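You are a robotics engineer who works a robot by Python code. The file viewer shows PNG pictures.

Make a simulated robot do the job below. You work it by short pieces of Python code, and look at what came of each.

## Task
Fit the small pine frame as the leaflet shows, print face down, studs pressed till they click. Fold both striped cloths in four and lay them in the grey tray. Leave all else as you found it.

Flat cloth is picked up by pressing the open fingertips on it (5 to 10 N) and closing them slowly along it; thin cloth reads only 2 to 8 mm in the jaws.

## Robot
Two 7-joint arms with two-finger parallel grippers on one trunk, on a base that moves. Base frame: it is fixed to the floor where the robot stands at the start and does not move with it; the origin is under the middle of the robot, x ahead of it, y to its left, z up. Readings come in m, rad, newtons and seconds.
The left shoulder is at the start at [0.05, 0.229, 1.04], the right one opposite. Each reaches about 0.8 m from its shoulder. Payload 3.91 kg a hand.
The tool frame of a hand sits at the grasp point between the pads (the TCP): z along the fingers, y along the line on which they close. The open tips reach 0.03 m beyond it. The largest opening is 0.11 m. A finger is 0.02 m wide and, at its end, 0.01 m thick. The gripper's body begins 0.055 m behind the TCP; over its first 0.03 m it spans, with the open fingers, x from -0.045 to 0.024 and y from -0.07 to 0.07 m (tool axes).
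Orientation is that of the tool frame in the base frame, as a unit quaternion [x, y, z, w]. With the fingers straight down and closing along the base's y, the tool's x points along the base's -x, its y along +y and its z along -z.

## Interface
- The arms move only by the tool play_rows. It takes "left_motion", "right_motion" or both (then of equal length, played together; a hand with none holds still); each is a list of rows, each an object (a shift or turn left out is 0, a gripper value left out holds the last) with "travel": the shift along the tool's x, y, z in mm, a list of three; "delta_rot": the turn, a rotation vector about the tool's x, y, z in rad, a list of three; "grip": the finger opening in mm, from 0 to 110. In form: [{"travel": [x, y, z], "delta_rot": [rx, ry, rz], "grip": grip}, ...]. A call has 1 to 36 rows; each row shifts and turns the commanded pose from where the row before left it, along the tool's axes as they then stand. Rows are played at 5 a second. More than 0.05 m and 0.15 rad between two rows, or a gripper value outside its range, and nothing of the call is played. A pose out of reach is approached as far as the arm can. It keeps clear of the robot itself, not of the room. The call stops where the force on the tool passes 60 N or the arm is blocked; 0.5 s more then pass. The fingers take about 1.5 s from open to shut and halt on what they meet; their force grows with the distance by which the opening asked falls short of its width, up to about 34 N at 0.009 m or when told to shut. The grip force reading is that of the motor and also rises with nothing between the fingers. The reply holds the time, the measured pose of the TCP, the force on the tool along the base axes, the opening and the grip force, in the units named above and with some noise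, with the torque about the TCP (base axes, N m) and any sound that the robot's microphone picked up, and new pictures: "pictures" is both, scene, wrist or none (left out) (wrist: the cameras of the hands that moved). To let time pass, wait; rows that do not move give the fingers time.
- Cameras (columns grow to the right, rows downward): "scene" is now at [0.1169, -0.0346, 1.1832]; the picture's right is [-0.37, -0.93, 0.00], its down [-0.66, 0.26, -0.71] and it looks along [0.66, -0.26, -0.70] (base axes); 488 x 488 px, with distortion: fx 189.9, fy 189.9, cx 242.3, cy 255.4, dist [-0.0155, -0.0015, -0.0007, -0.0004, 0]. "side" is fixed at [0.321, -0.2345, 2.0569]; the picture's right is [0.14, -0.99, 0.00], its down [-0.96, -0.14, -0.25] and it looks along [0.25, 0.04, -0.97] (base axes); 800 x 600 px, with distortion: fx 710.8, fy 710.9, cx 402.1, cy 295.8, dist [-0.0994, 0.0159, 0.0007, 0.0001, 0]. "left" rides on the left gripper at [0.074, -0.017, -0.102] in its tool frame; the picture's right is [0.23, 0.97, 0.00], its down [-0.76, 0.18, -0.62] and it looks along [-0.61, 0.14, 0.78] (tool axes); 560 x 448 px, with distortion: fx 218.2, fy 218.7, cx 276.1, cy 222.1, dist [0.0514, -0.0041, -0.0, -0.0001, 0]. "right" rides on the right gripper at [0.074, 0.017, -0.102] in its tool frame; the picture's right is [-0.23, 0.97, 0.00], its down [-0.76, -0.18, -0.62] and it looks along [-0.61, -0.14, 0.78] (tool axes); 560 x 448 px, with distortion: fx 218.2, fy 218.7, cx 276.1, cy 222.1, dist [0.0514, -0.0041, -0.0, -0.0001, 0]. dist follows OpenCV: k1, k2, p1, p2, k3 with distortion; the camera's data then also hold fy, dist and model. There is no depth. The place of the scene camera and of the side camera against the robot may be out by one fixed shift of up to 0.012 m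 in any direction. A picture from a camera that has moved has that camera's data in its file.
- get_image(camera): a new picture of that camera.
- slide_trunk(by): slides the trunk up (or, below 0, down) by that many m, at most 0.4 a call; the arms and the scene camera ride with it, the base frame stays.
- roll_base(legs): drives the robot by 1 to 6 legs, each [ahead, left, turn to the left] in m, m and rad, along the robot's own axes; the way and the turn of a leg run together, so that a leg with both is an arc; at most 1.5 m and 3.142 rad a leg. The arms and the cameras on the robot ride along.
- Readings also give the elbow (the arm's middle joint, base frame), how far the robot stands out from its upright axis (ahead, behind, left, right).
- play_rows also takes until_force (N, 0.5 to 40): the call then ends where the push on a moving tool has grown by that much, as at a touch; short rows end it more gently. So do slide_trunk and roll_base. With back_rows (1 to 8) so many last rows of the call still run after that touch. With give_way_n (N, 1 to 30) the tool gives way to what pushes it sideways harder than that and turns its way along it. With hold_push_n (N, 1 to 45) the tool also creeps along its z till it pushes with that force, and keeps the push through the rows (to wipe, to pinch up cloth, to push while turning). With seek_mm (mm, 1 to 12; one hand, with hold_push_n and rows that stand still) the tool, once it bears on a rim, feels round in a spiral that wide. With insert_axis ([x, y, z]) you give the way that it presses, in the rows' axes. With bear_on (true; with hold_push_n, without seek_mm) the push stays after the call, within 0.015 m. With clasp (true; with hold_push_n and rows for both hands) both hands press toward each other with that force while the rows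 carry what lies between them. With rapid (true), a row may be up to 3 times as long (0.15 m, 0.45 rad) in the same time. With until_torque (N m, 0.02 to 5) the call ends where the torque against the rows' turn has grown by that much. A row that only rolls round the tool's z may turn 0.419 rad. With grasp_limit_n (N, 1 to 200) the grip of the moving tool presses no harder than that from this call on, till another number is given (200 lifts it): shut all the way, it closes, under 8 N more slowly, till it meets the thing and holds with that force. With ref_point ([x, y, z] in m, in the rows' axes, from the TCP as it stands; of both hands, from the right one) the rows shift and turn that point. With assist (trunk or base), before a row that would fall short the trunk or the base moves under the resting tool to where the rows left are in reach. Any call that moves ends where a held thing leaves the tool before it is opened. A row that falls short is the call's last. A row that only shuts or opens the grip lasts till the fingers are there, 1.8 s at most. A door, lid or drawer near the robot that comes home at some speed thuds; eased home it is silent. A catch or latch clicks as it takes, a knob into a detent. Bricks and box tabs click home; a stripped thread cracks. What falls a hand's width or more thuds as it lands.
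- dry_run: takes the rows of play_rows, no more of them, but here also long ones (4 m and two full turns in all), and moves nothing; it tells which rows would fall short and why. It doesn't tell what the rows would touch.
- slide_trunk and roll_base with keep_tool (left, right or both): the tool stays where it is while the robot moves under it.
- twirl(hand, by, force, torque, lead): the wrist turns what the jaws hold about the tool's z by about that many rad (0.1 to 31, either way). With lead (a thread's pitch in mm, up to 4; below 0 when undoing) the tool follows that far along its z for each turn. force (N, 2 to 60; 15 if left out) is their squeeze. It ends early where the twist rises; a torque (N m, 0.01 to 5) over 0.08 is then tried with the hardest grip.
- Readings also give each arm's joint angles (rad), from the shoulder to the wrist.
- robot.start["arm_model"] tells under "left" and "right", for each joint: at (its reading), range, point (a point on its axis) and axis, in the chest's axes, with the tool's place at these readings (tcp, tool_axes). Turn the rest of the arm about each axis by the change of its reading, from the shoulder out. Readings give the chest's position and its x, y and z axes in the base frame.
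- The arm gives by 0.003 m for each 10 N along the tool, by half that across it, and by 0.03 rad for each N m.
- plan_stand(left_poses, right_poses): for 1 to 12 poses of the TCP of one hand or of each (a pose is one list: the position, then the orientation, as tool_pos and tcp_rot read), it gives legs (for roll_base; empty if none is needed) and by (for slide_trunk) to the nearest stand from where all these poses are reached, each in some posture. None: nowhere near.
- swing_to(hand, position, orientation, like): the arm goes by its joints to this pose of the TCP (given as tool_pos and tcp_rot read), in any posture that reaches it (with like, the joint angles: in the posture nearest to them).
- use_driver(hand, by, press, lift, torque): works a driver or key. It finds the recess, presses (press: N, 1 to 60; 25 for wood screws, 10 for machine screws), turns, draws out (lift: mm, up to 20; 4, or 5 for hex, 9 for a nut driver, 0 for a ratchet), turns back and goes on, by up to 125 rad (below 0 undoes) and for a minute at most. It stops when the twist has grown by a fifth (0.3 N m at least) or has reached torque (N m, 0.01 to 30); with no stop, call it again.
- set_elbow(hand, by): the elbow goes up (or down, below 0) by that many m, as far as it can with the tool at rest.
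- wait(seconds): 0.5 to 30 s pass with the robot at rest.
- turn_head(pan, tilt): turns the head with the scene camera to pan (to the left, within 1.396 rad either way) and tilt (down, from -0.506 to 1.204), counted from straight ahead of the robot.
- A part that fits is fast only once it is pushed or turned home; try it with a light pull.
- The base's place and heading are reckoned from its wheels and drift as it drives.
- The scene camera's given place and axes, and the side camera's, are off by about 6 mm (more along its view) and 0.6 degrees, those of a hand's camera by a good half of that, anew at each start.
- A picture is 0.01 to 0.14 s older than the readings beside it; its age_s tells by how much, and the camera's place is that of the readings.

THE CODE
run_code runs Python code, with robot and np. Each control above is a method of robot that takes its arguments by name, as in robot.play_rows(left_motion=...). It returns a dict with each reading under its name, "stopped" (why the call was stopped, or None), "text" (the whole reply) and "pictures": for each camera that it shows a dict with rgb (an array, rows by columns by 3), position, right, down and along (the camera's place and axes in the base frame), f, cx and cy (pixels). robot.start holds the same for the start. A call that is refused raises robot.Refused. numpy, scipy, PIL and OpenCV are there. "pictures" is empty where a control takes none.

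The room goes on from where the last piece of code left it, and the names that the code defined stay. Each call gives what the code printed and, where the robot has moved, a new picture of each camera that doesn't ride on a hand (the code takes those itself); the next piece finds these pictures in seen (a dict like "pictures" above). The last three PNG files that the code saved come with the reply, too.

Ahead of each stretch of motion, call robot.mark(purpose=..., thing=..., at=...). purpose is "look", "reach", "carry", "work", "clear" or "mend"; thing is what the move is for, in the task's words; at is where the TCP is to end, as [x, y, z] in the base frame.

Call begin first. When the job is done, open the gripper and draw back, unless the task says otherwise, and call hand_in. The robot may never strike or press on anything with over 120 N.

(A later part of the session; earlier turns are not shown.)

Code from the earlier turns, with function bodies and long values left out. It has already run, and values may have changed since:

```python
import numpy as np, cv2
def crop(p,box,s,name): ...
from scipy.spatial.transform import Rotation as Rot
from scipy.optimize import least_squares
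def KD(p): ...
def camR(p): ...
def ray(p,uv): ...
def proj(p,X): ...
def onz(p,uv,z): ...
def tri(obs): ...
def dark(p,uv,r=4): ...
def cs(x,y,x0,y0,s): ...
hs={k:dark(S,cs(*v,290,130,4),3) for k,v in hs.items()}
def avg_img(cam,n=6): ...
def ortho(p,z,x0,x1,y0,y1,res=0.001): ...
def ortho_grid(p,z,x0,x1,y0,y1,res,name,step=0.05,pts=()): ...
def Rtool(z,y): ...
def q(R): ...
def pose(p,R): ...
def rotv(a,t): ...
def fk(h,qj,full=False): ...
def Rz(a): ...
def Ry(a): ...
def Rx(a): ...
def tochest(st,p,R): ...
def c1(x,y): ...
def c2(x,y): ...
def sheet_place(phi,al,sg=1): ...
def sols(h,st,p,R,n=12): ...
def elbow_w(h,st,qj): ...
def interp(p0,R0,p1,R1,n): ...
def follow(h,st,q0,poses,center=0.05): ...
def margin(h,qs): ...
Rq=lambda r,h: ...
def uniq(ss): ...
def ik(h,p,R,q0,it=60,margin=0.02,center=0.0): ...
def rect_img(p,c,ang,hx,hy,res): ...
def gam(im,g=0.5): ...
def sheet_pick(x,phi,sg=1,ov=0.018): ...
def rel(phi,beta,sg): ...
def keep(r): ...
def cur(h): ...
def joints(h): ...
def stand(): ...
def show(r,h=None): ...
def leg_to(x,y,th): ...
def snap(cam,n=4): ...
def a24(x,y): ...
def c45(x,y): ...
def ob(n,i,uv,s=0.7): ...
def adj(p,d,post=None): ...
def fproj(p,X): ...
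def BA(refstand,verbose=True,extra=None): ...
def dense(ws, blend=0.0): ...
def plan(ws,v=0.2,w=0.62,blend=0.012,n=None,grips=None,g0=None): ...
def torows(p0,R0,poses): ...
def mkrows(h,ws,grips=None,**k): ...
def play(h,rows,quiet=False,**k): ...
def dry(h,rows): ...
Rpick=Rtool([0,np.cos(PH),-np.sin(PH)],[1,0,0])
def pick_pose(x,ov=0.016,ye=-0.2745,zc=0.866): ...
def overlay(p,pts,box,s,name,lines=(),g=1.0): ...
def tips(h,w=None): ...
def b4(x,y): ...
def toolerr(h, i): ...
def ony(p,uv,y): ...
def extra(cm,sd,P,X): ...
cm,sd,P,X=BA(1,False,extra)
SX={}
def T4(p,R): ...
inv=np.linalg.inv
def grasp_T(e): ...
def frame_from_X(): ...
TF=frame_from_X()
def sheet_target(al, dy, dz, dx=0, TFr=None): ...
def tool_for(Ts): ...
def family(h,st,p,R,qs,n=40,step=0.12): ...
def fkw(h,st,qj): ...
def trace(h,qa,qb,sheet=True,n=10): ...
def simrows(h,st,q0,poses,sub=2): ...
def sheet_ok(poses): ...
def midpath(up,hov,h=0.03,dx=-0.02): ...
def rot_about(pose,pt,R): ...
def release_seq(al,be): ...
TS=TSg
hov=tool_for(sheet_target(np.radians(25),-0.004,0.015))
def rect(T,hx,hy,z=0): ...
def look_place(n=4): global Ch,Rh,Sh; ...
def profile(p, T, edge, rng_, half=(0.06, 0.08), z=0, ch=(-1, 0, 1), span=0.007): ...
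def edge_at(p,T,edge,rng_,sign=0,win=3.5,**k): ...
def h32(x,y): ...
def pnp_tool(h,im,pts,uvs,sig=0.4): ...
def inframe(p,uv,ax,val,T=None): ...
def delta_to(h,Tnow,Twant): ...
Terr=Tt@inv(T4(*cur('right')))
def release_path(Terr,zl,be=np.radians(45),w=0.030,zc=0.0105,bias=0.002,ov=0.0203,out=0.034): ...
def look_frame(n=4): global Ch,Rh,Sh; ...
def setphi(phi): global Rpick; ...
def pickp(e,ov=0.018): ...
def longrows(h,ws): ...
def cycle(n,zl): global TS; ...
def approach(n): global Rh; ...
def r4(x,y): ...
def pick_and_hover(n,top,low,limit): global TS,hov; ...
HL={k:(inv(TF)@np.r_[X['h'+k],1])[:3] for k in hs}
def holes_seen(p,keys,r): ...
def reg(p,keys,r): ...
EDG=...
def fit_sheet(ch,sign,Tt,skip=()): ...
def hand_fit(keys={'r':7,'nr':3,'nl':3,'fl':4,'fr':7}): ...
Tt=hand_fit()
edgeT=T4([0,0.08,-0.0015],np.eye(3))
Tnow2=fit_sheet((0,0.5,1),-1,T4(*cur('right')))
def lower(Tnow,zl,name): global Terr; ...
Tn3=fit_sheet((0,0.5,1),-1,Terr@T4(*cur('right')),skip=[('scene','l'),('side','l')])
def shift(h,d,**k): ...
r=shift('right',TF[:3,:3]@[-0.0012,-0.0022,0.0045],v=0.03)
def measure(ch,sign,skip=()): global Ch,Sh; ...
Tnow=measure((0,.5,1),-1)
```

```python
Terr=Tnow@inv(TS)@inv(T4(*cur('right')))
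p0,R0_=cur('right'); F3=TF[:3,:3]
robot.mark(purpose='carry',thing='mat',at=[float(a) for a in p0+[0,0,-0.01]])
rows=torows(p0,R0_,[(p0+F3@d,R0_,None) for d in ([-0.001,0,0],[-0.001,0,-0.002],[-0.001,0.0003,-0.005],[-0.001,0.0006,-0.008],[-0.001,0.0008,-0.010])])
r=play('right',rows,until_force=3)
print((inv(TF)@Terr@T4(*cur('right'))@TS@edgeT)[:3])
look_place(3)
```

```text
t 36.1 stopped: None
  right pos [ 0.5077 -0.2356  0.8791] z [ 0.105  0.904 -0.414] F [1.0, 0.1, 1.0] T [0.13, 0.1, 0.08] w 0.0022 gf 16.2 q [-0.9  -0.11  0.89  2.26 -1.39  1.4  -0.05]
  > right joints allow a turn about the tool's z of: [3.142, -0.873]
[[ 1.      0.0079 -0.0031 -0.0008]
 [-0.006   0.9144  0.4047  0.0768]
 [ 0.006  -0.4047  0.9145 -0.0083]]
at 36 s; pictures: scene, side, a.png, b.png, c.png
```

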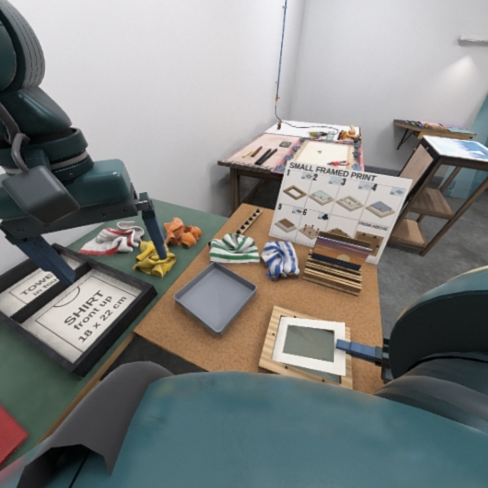

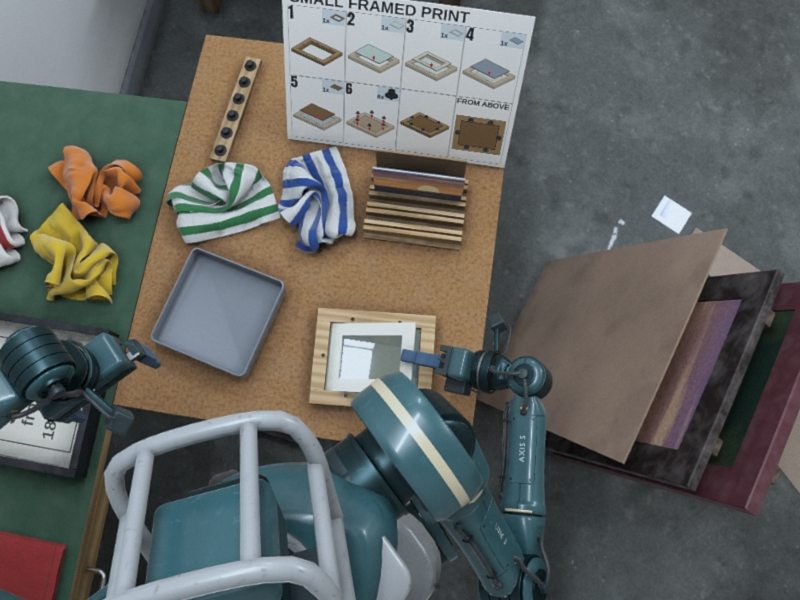

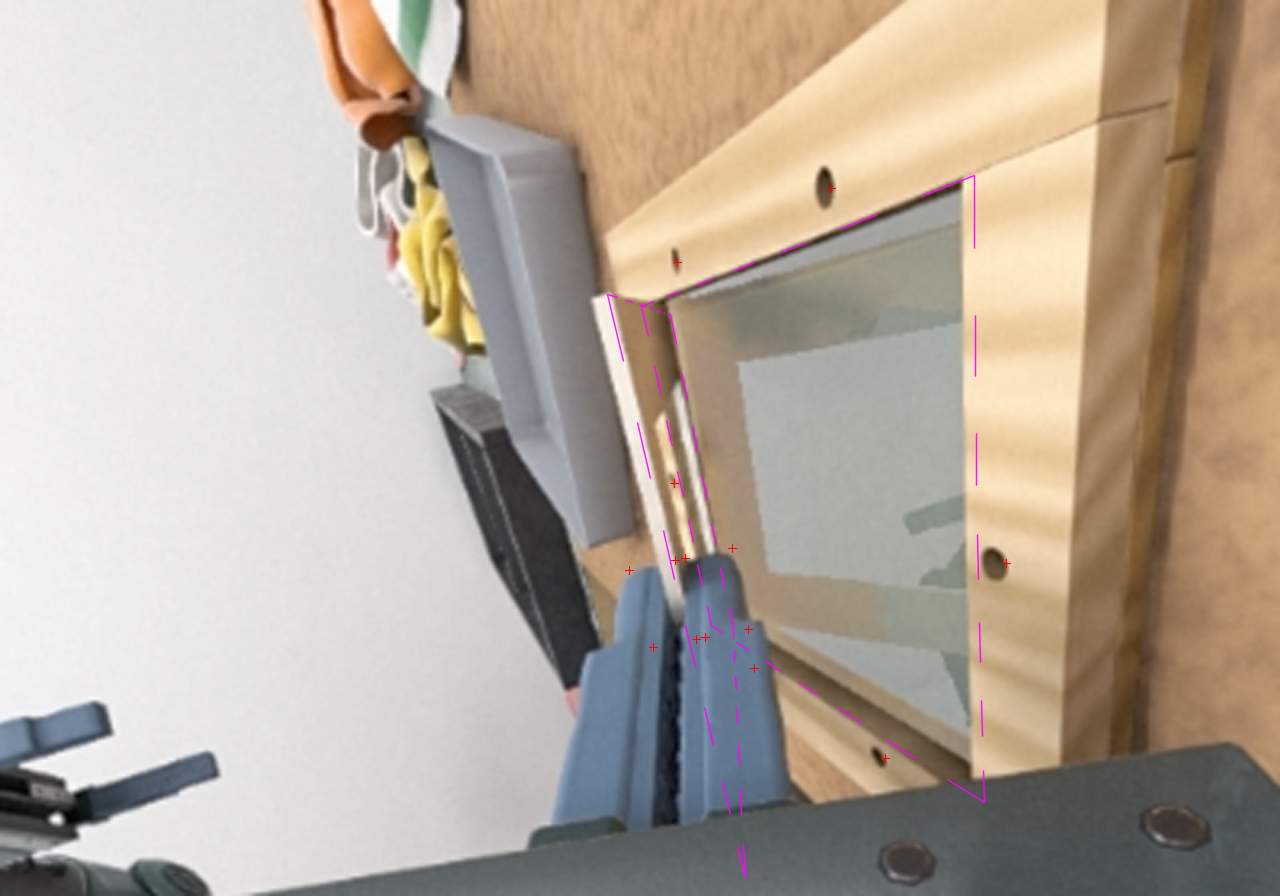

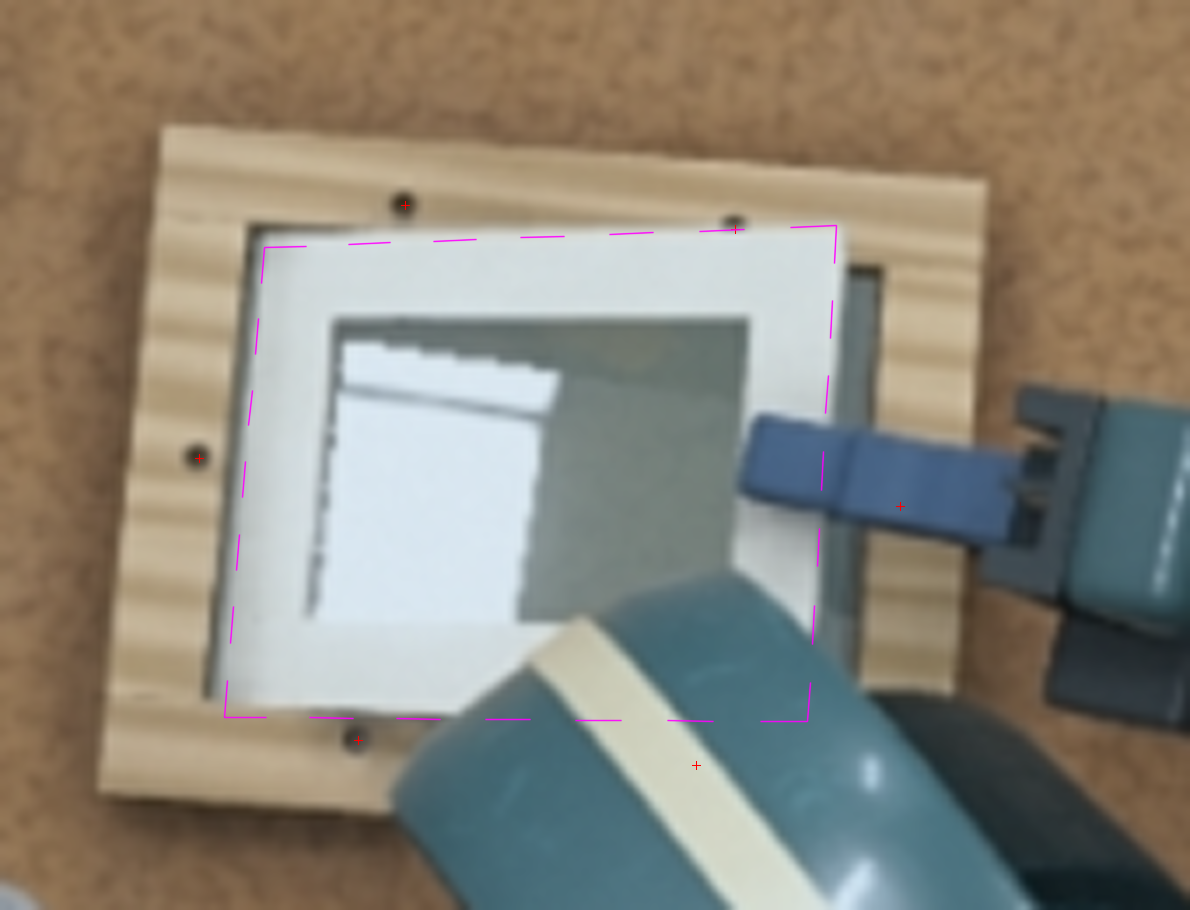

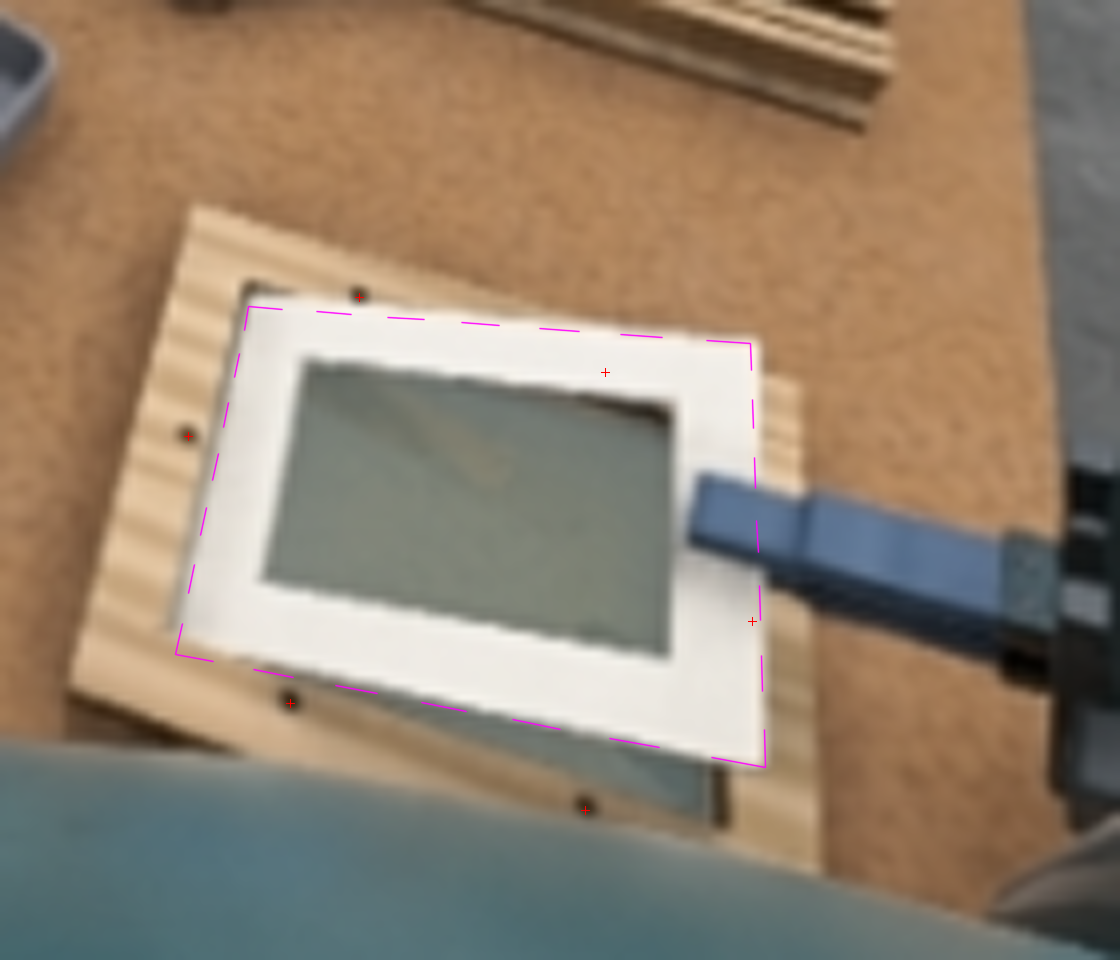

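```python
def release(zl,name,ov,xshift=0.0,be=np.radians(45),w=0.030,zc=0.0105,bias=0.003,out=0.034,go=True):
    Tn=inv(TF)@Terr@T4(*cur('right'))
    ct=(TS@[0,-0.08,-w/2,1])[:3]
    c0=(Tn@np.r_[ct,1])[:3]; n0=(Tn@TS)[:3,2]; b0=np.arctan2(n0[1],n0[2])
    a0=np.arcsin((c0[2]-zl)/0.16); a1=np.arcsin((zc+ov*np.sin(be)-zl)/0.16)
    y00=c0[1]+0.16*np.cos(a0); ws=[]
    def mk(c,b):
        R=Rx(-(b-b0))@Tn[:3,:3]; T=inv(Terr)@TF@T4(c-R@ct,R); return T[:3,3],T[:3,:3]
    for t in (0.33,0.66,1.0):
        a=a0+(a1-a0)*t; c=np.array([c0[0]*(1-min(1,1.5*t)),y00+(0.0805+bias-y00)*t-0.16*np.cos(a),zl+0.16*np.sin(a)])
        ws.append(mk(c,b0+(be-b0)*t))
    ws.append(mk(c+[0,-out,0],be))
    print('a0 %.1f a1 %.1f y00 %.4f'%(np.degrees(a0),np.degrees(a1),y00),c0,c)
    p0,R0=cur('right'); p1=p0+TF[:3,0]*xshift
    pre=torows(p0,R0,[(p1,R0,None)]) if xshift else []
    rows=pre+[{'grip':w*1000}]+torows(p1,R0,plan([(p1,R0)]+ws,v=[0.04,0.04,0.04,0.025],w=0.4,blend=0.002))
    txt=robot.dry_run(right_motion=rows)['text']; print(txt); assert 'every row' in txt
    robot.mark(purpose='work',thing=name+' into the frame',at=[float(a) for a in ws[-1][0]])
    r=play('right',rows); look_frame()
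release(-0.0097,'mat',0.0195,xshift=0.0008)
```

```text
a0 19.7 a1 12.3 y00 0.0757 [-0.002  -0.075   0.0441] [-0.     -0.0728  0.0243]
every row is in reach
t 39.8 stopped: None
  right pos [ 0.5121 -0.2596  0.859 ] z [ 0.112  0.693 -0.712] F [0.4, 0.4, -0.2] T [-0.02, 0.04, 0.04] w 0.0302 gf 0.0 q [-0.92 -0.09  0.91  2.38 -1.76  1.42  0.08]
  > right joints allow a turn about the tool's z of: [1.047, -3.142]
at 40 s; pictures: scene, side, a.png, b.png
```

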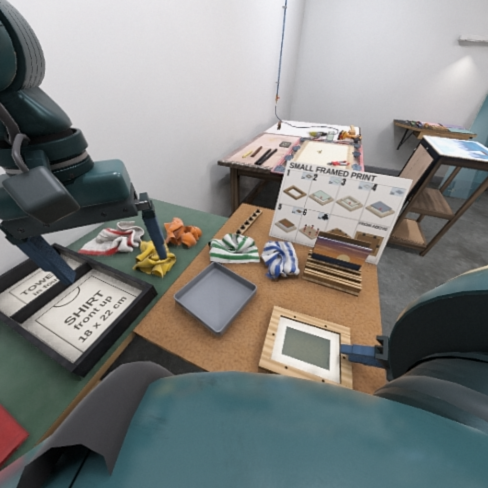

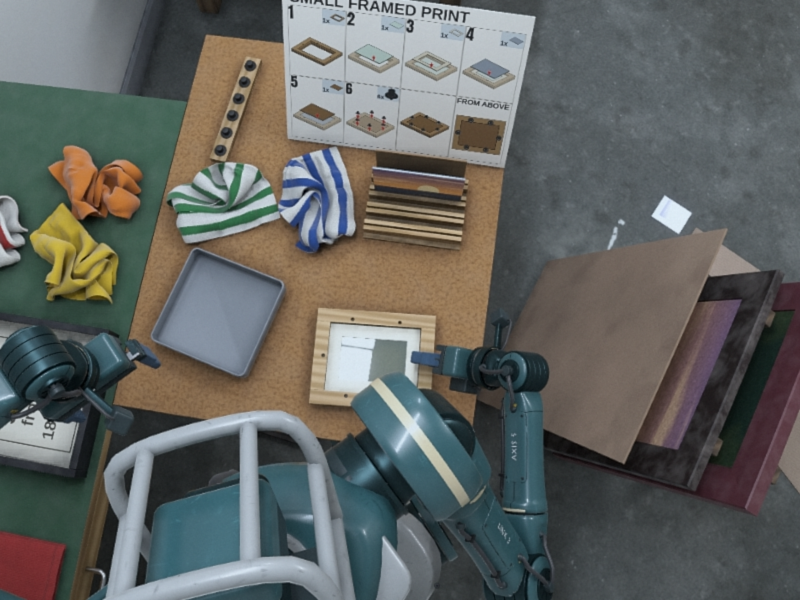

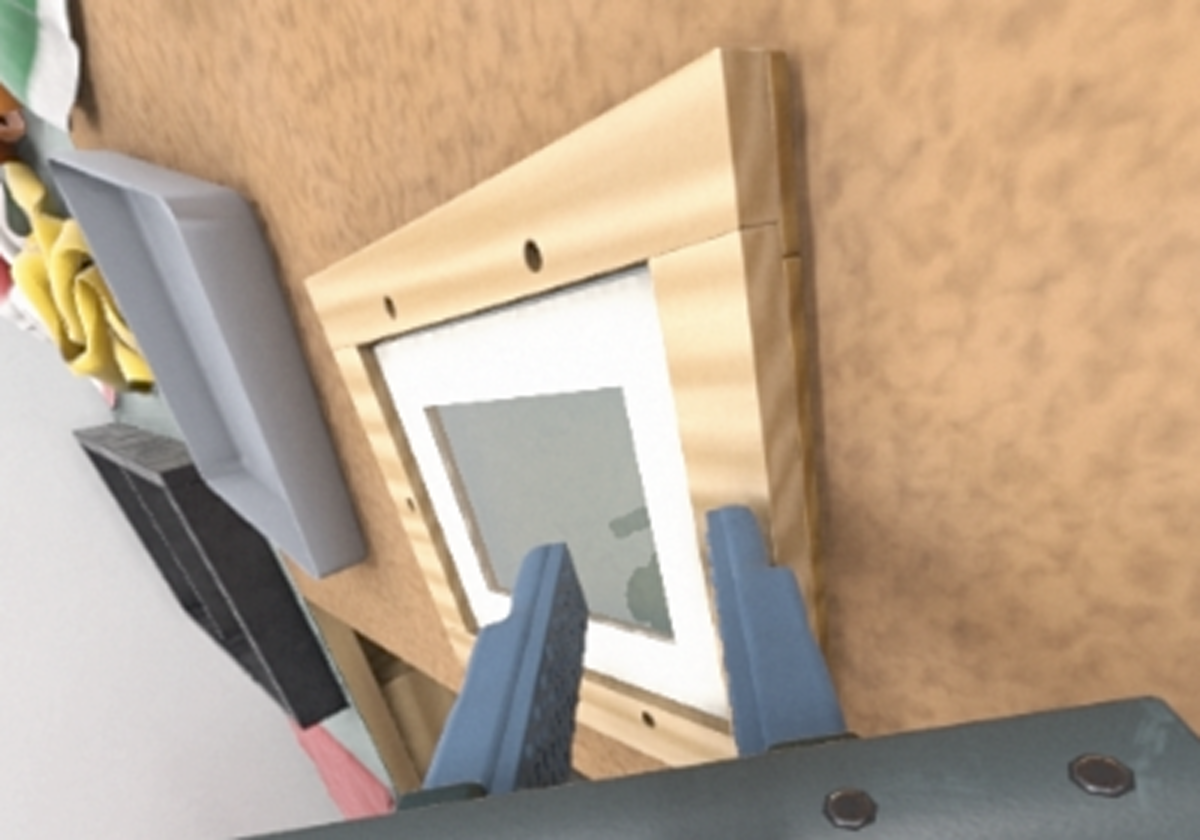

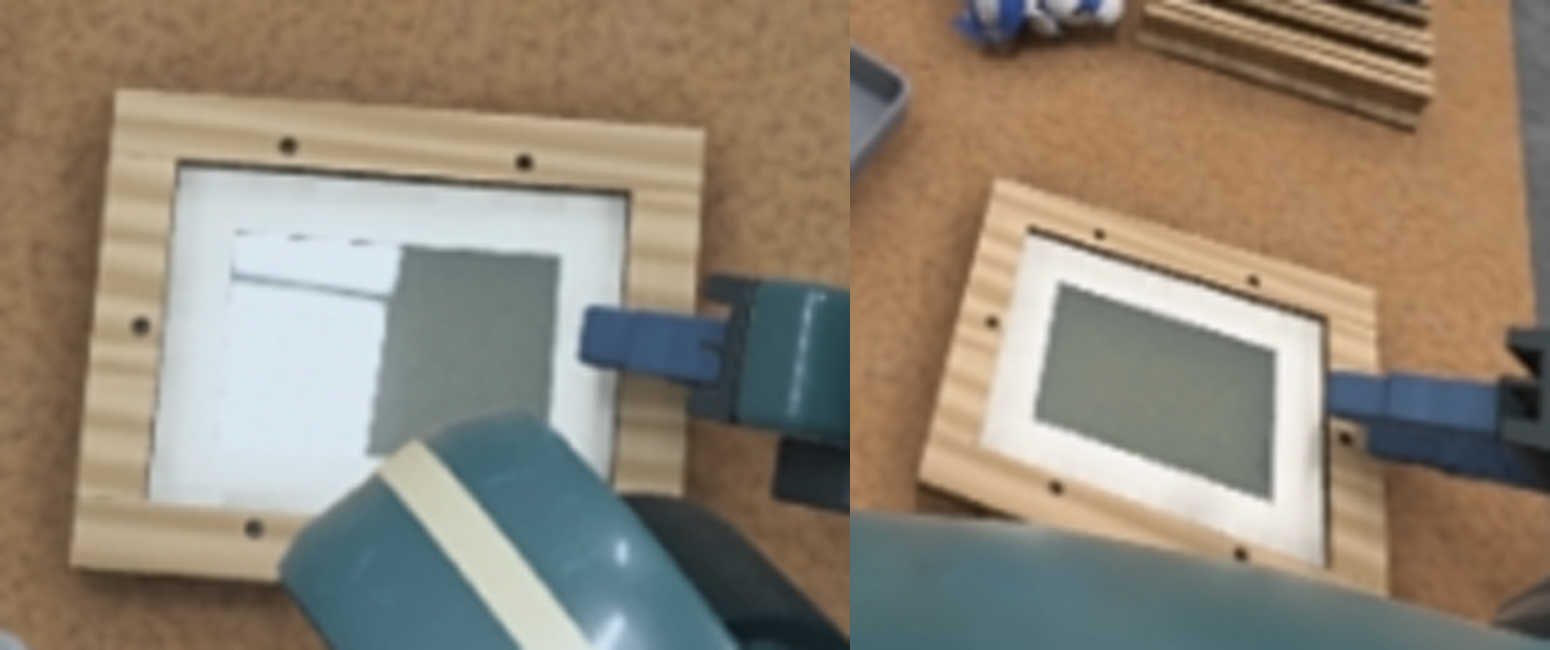

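```python
Dcorr=inv(TS)@inv(T4(*Rh_hover['tool']))@Tnow2 if 'Rh_hover' in globals() else None
# correction of the held sheet against its told pose, from the last fit of the mat
Tt_=tool_for(sheet_target(np.radians(25),-0.004,0.002)); Tt_=T4(*Tt_)
Dcorr=inv(Tt_@TS)@Terr@Tt_@TS; print(Dcorr)
approach('print')
```

```text
[[ 0.9998  0.0193 -0.0031  0.0011]
 [-0.0194  0.9997 -0.0149 -0.0007]
 [ 0.0028  0.015   0.9999  0.0001]
 [ 0.      0.      0.      1.    ]]
t 43.3 stopped: None
  right pos [ 0.8164 -0.3312  0.8748] z [ 0.007  0.984 -0.176] F [1.4, 0.6, -0.4] T [0.04, 0.03, 0.19] w 0.0272 gf 0.0 q [-0.1   0.88  0.62  0.7  -1.02  1.75  1.27]
  > right joints allow a turn about the tool's z of: [1.745, -4.189]
(0.1702, -0.1321, np.float64(0.786388122061469), 1.1862)
at 43 s; pictures: scene, side, a.png
```

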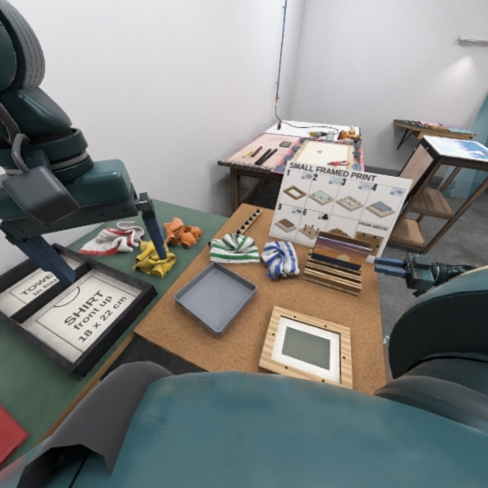

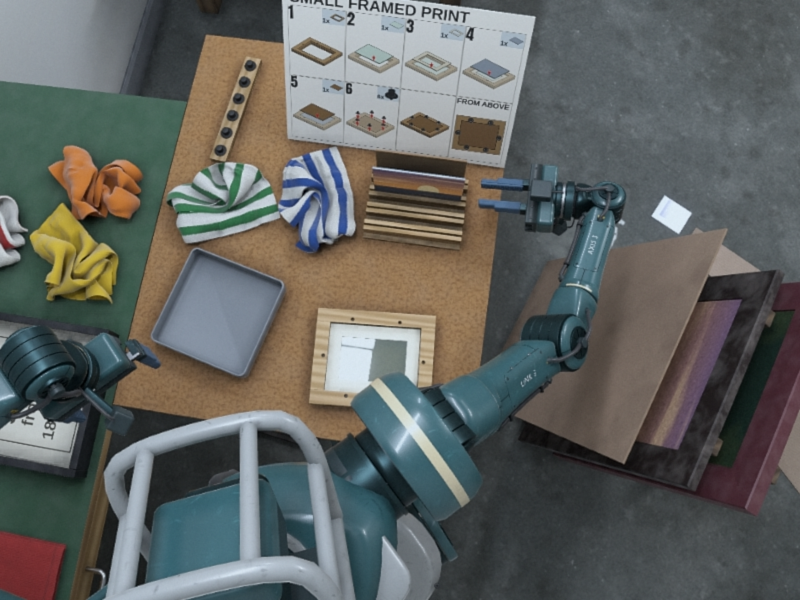

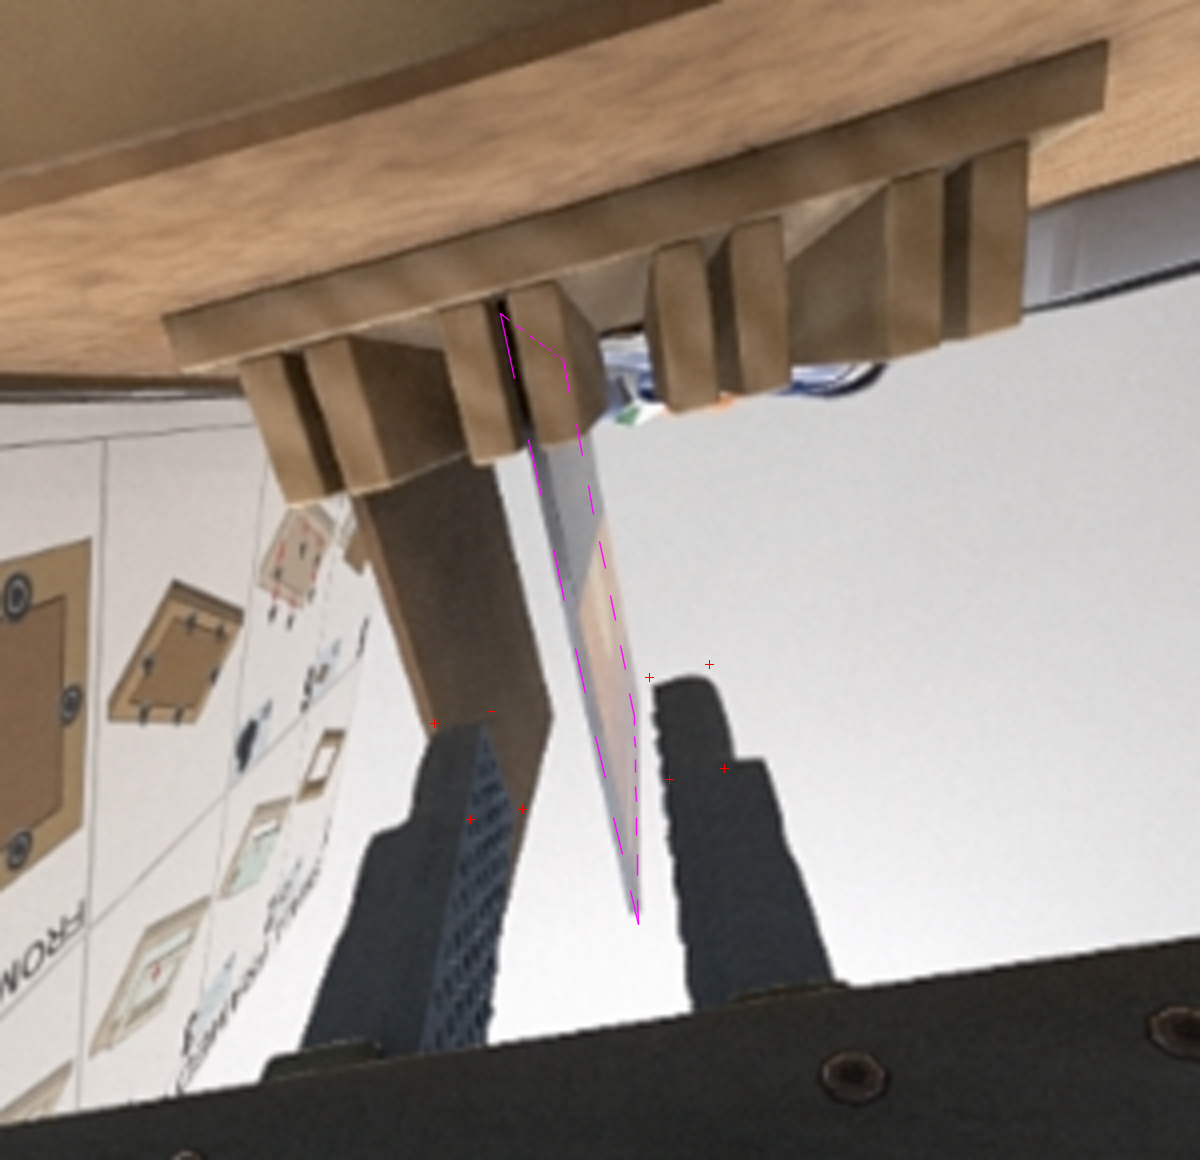

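```python
NAME={'mat':'mat','print':'print','back':'backing board'}
def pick_and_hover(n,top,low,limit,ch,sign):
    global TS,hov,Terr,Tnow
    p=adj(Rh,cm['right']); e=SX[n].copy()
    A=ony(p,r4(*top),e[1]);B=ony(p,r4(*low),e[1]); zc=A[2]-0.06; t=(zc-A[2])/(B[2]-A[2]); m=A+t*(B-A); print(A,B,m)
    e[0]=m[0]-0.0006; e[2]=(e[2]+zc)/2
    pk=pickp(e)
    r=play('right',mkrows('right',[(pk[0]-0.03*Rpick[:,2],Rpick),pk],v=0.08,blend=0.006),quiet=True)
    r=play('right',[{'grip':0}],grasp_limit_n=limit)
    assert 0.0008<r['right_grip_width']<0.005
    TS=grasp_T(e)@Dcorr; p0,R0=cur('right'); up=(p0+[0,0,0.05],R0)
    hov=tool_for(sheet_target(np.radians(25),-0.0035,0.008))
    robot.mark(purpose='carry',thing=NAME[n],at=[float(a) for a in hov[0]])
    r=play('right',mkrows('right',[up]+midpath(up,hov,0.04,-0.01),v=[0.09,0.2,0.15],blend=0.008)); print(stand(),r['right_elbow'],hov[0])
    look_place(); Terr=np.eye(4)
    Tnow=fit_sheet(ch,sign,T4(*cur('right'))); print((inv(TF)@Tnow@edgeT)[:3])
pick_and_hover('print',(635,914),(535,450),18,(0,.5,1),-1)
```

```text
[ 0.8171 -0.2728  0.9208] [ 0.8162 -0.2728  0.8241] [ 0.8166 -0.2728  0.8608]
t 46.4 stopped: None
  right pos [ 0.8154 -0.2841  0.8639] z [-0.002  0.986 -0.169] F [0.8, 0.4, -0.1] T [0.02, 0.01, 0.13] w 0.0027 gf 17.4 q [-0.07  0.8   0.61  0.83 -1.07  1.66  1.33]
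  > right joints allow a turn about the tool's z of: [1.745, -4.363]
t 50.5 stopped: None
  right pos [ 0.5113 -0.2349  0.8986] z [ 0.086  0.898 -0.432] F [0.9, 0.3, -0.5] T [0.03, 0.05, 0.13] w 0.0027 gf 17.7 q [-0.83 -0.13  0.98  2.31 -1.42  1.51  0.06]
  > right joints allow a turn about the tool's z of: [2.967, -0.175]
(0.1704, -0.1322, np.float64(0.786388122061469), 1.1868) [0.1951, -0.3988, 0.97] [ 0.5106 -0.2346  0.8986]
reg [[-0.22, -0.12], [-0.62, -0.69]]
reg [[-0.03, -0.16], [0.36, -0.55], [-0.1, -0.44]]
[('si', 'f', -3.8, 17.6, 1.1), ('si', 'f', -2.0, 32.6, -0.1), ('si', 'f', -1.4, 21.3, -0.3), ('si', 'f', -1.0, 38.0, -0.0), ('si', 'n', 1.9, 70.7, 0.8), ('si', 'n', 2.2, 79.9, 0.2), ('si', 'r', -0.6, 26.6, -0.3), ('si', 'r', -1.1, 18.5, 0.4), ('si', 'r', -0.3, 40.5, 0.1), ('si', 'l', 0.8, 17.7, -0.6), ('si', 'l', 1.0, 23.9, -1.4), ('sc', 'f', -4.5, 14.7, 1.5), ('sc', 'f', -1.5, 23.4, -0.4), ('sc', 'f', -1.2, 32.6, -0.1), ('sc', 'f', -0.5, 30.6, 0.1), ('sc', 'n', 4.2, 69.9, -1.6), ('sc', 'n', 2.8, 55.4, -0.9), ('sc', 'n', 1.1, 50.2, 0.1), ('sc', 'r', -0.4, 44.3, -0.7), ('sc', 'r', -0.4, 30.8, 0.1), ('sc', 'l', -2.9, 12.0, 2.5), ('sc', 'l', -4.5, 6.1, 3.5)]
delta mm/mrad [ -2.15  -0.16   0.65 -20.05   0.34   8.89  -0.24  -0.77]
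[[ 0.9999 -0.0122 -0.0011 -0.0028]
 [ 0.0114  0.8982  0.4394  0.0756]
 [-0.0044 -0.4393  0.8983  0.0074]]
at 50 s; pictures: scene, side, a.png, b.png, c.png
```

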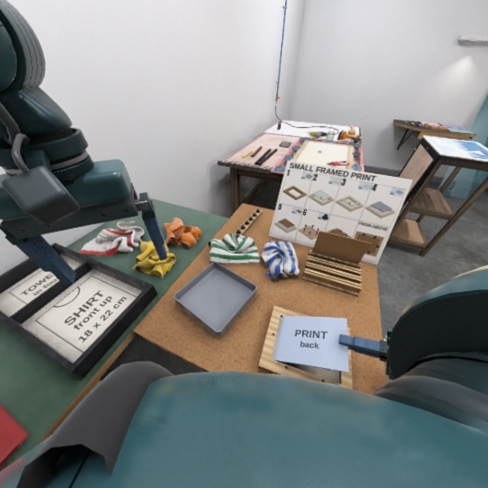

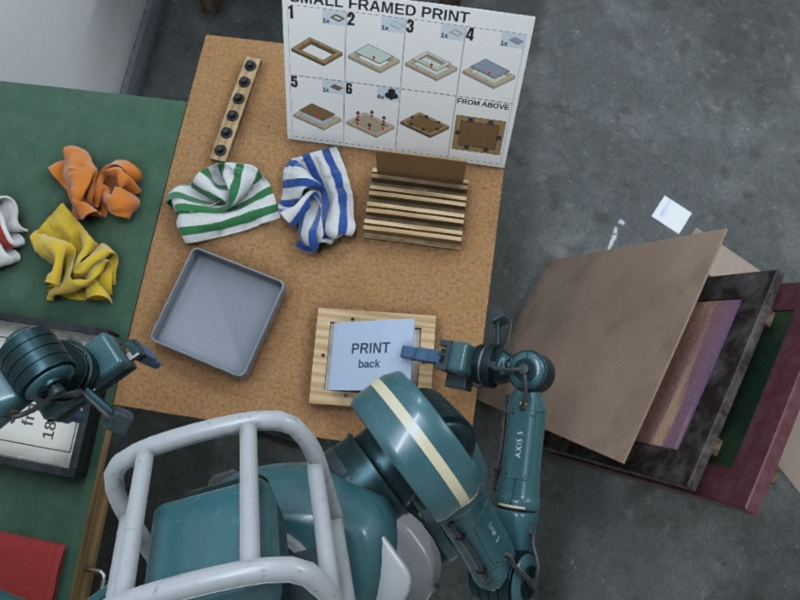

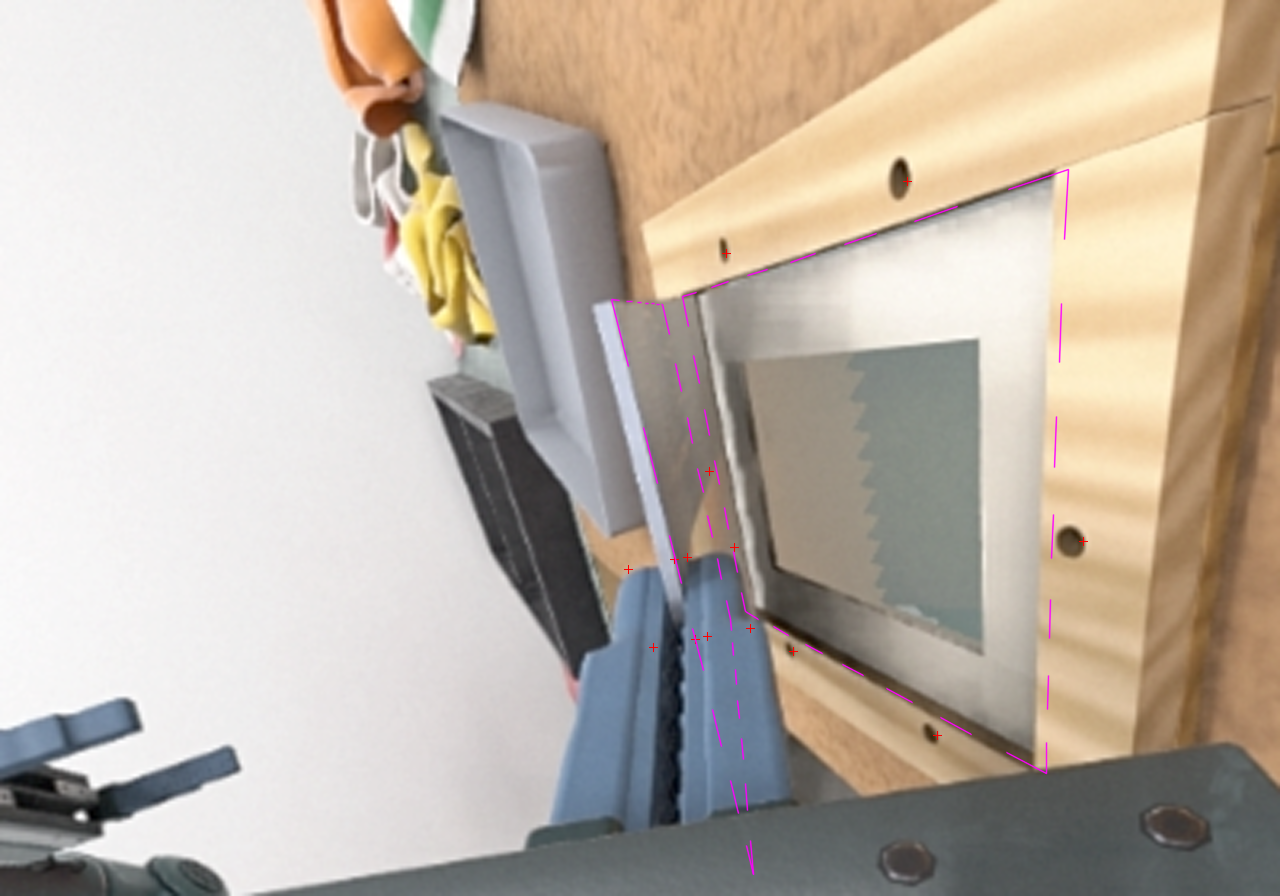

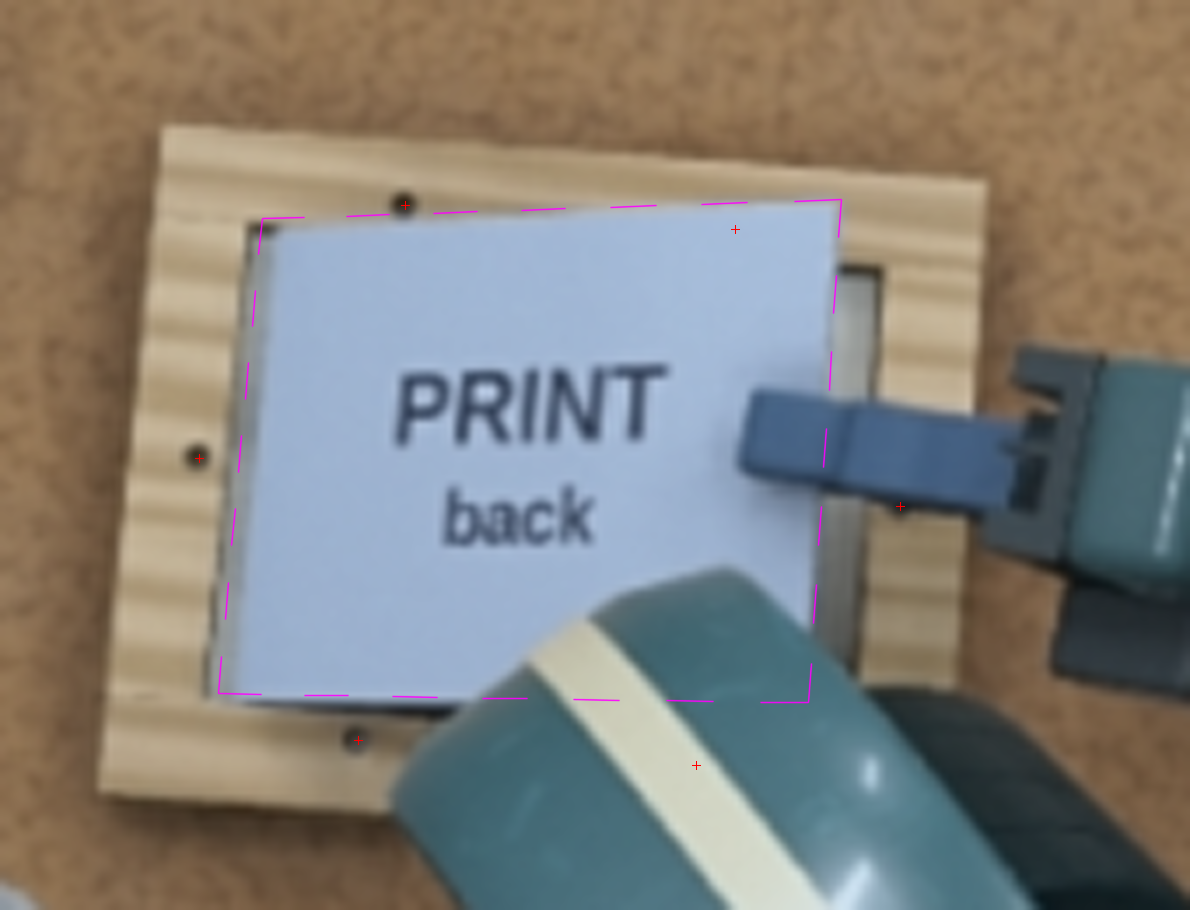

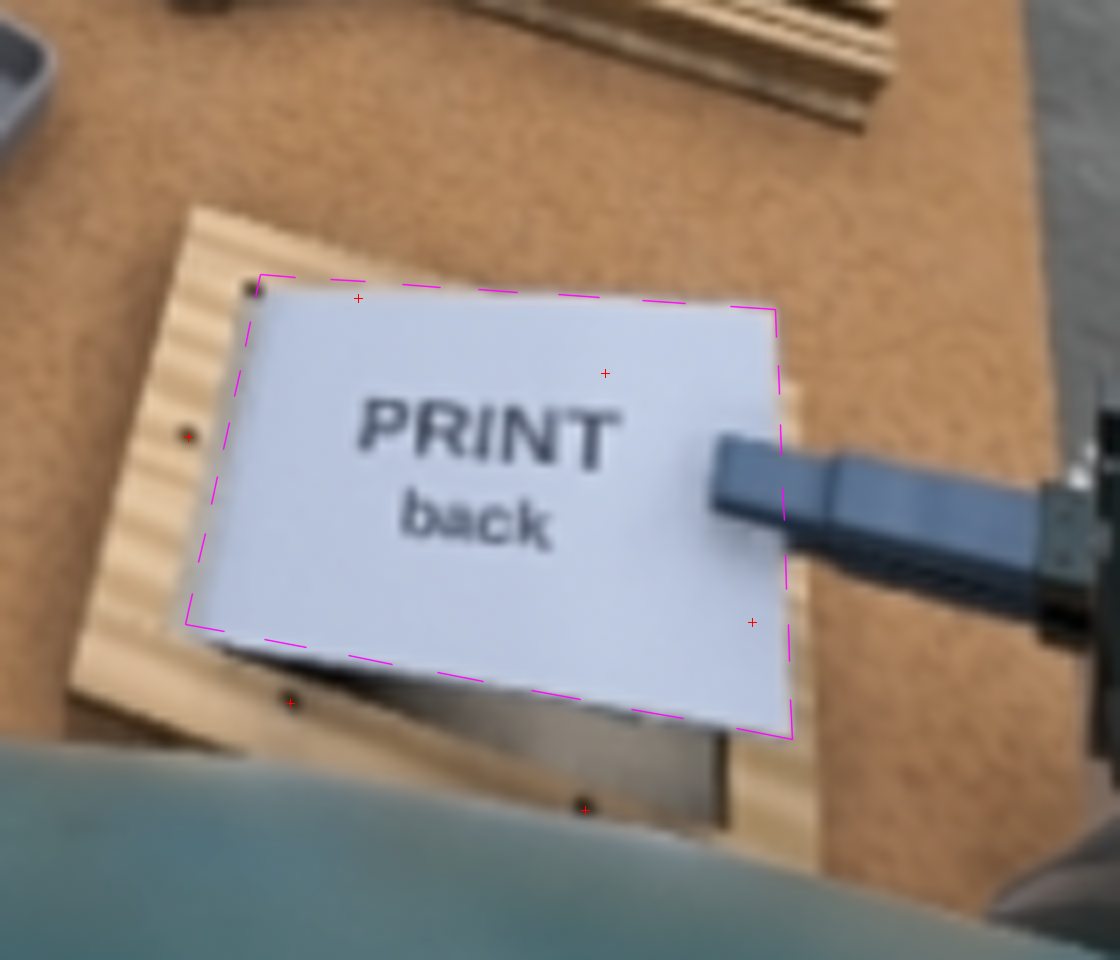

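```python
TSn=TS.copy()
def fit_sheet(ch,sign,Tt,skip=(),it=2,sgs=(.003,.003,.002,.03,.01,.015),win=4.5,Ts=None):
    Ts=Tt@TS if Ts is None else Ts; cams={'side':reg(adj(Sh,cm['side']),['l','nl'],3),'scene':reg(adj(Ch,cm['scene']),['l','nl','nr'],2)}
    piv=np.array([0,-0.07,0])
    for rep in range(it):
        A=[];bb=[];lab=[]
        for ci,(c,p) in enumerate(cams.items()):
            o=(inv(Ts)@np.r_[p['position'],1])[:3]
            for e,r_ in EDG[c]:
                if (c,e) in skip: continue
                off,stg=edge_at(p,Ts,e,r_,sign,win=win if rep==0 else 3,ch=ch,span=0.011); t=np.mean(r_)
                pt=np.array({'f':[.06,t,0],'n':[-.06,t,0],'l':[t,.08,0],'r':[t,-.08,0]}[e]); nn=np.array({'f':[1,0,0],'n':[-1,0,0],'l':[0,1,0],'r':[0,-1,0]}[e],float)
                d=pt-o; k=-(nn@d)/d[2]; g=nn+[0,0,k]
                A.append(np.r_[g,np.cross(pt-piv,g),ci==0,ci==1]);bb.append(off/1000-0.0015*abs(k));lab.append((c,e,round(t,3),off,stg))
        A=np.array(A,float);bb=np.array(bb);sg=np.r_[sgs,.001,.001]
        s=least_squares(lambda v:np.r_[v,(A@(v*sg)-bb)/0.00025],np.zeros(8),loss='soft_l1'); d=s.x*sg
        Ts=Ts@T4(piv+d[:3],Rot.from_rotvec(d[3:6]).as_matrix())@T4(-piv,np.eye(3)); print('delta mm/mrad',(d*1000).round(2))
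    print([(l[0][:2],l[1],l[3],round(float(x)*.25,1)) for l,x in zip(lab,s.fun[8:])])
    return Ts
Tnow=fit_sheet((-1,0,1),-1,T4(*cur('right')),win=8,it=3); print((inv(TF)@Tnow@edgeT)[:3])
Tt=hand_fit({'r':8,'fr':7,'fl':3}); a=adj(Rh,cm['right'])
overlay(a,[],(220,70,340,230),8,'a.png',rect(T4(*cur('right'))@inv(Tt)@Tnow,.06,.08,-0.0015),g=0.7)
crop(gam(Rh['rgb'],.7),(220,70,340,230),8,'b.png')
```

```text
reg [[-0.22, -0.12], [-0.62, -0.69]]
reg [[-0.03, -0.16], [0.36, -0.55], [-0.1, -0.44]]
delta mm/mrad [ 0.27  2.3  -2.49  2.21 59.84 23.2   0.82  2.42]
delta mm/mrad [ 0.16  0.1  -0.38  2.19  4.21  0.58  0.79  2.1 ]
delta mm/mrad [ 0.12  0.2  -0.35  0.33  3.03  0.11  0.83  2.12]
[('si', 'f', 1.4, -0.1), ('si', 'f', 1.3, -0.0), ('si', 'f', 1.2, 0.1), ('si', 'f', 0.6, 0.7), ('si', 'n', 0.8, 0.3), ('si', 'n', 1.7, -0.6), ('si', 'r', 1.8, -0.3), ('si', 'r', 1.4, 0.1), ('si', 'r', 1.6, -0.2), ('si', 'l', 1.9, -0.2), ('si', 'l', 1.1, 0.7), ('sc', 'f', 1.2, 1.7), ('sc', 'f', 3.0, -0.1), ('sc', 'f', 3.0, -0.1), ('sc', 'f', 3.0, -0.1), ('sc', 'n', 3.0, -0.3), ('sc', 'n', 2.5, 0.2), ('sc', 'n', 2.0, 0.7), ('sc', 'r', 3.0, -1.0), ('sc', 'r', 1.2, 0.8), ('sc', 'l', 3.0, -0.2), ('sc', 'l', 3.0, -0.1)]
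[[ 0.9975 -0.027   0.0658 -0.0031]
 [-0.0029  0.9089  0.417   0.0775]
 [-0.0711 -0.4162  0.9065  0.0049]]
pnp res [ 0.26 -0.2  -0.09  0.29 -0.25 -0.14]
at 50 s; pictures: a.png, b.png
```

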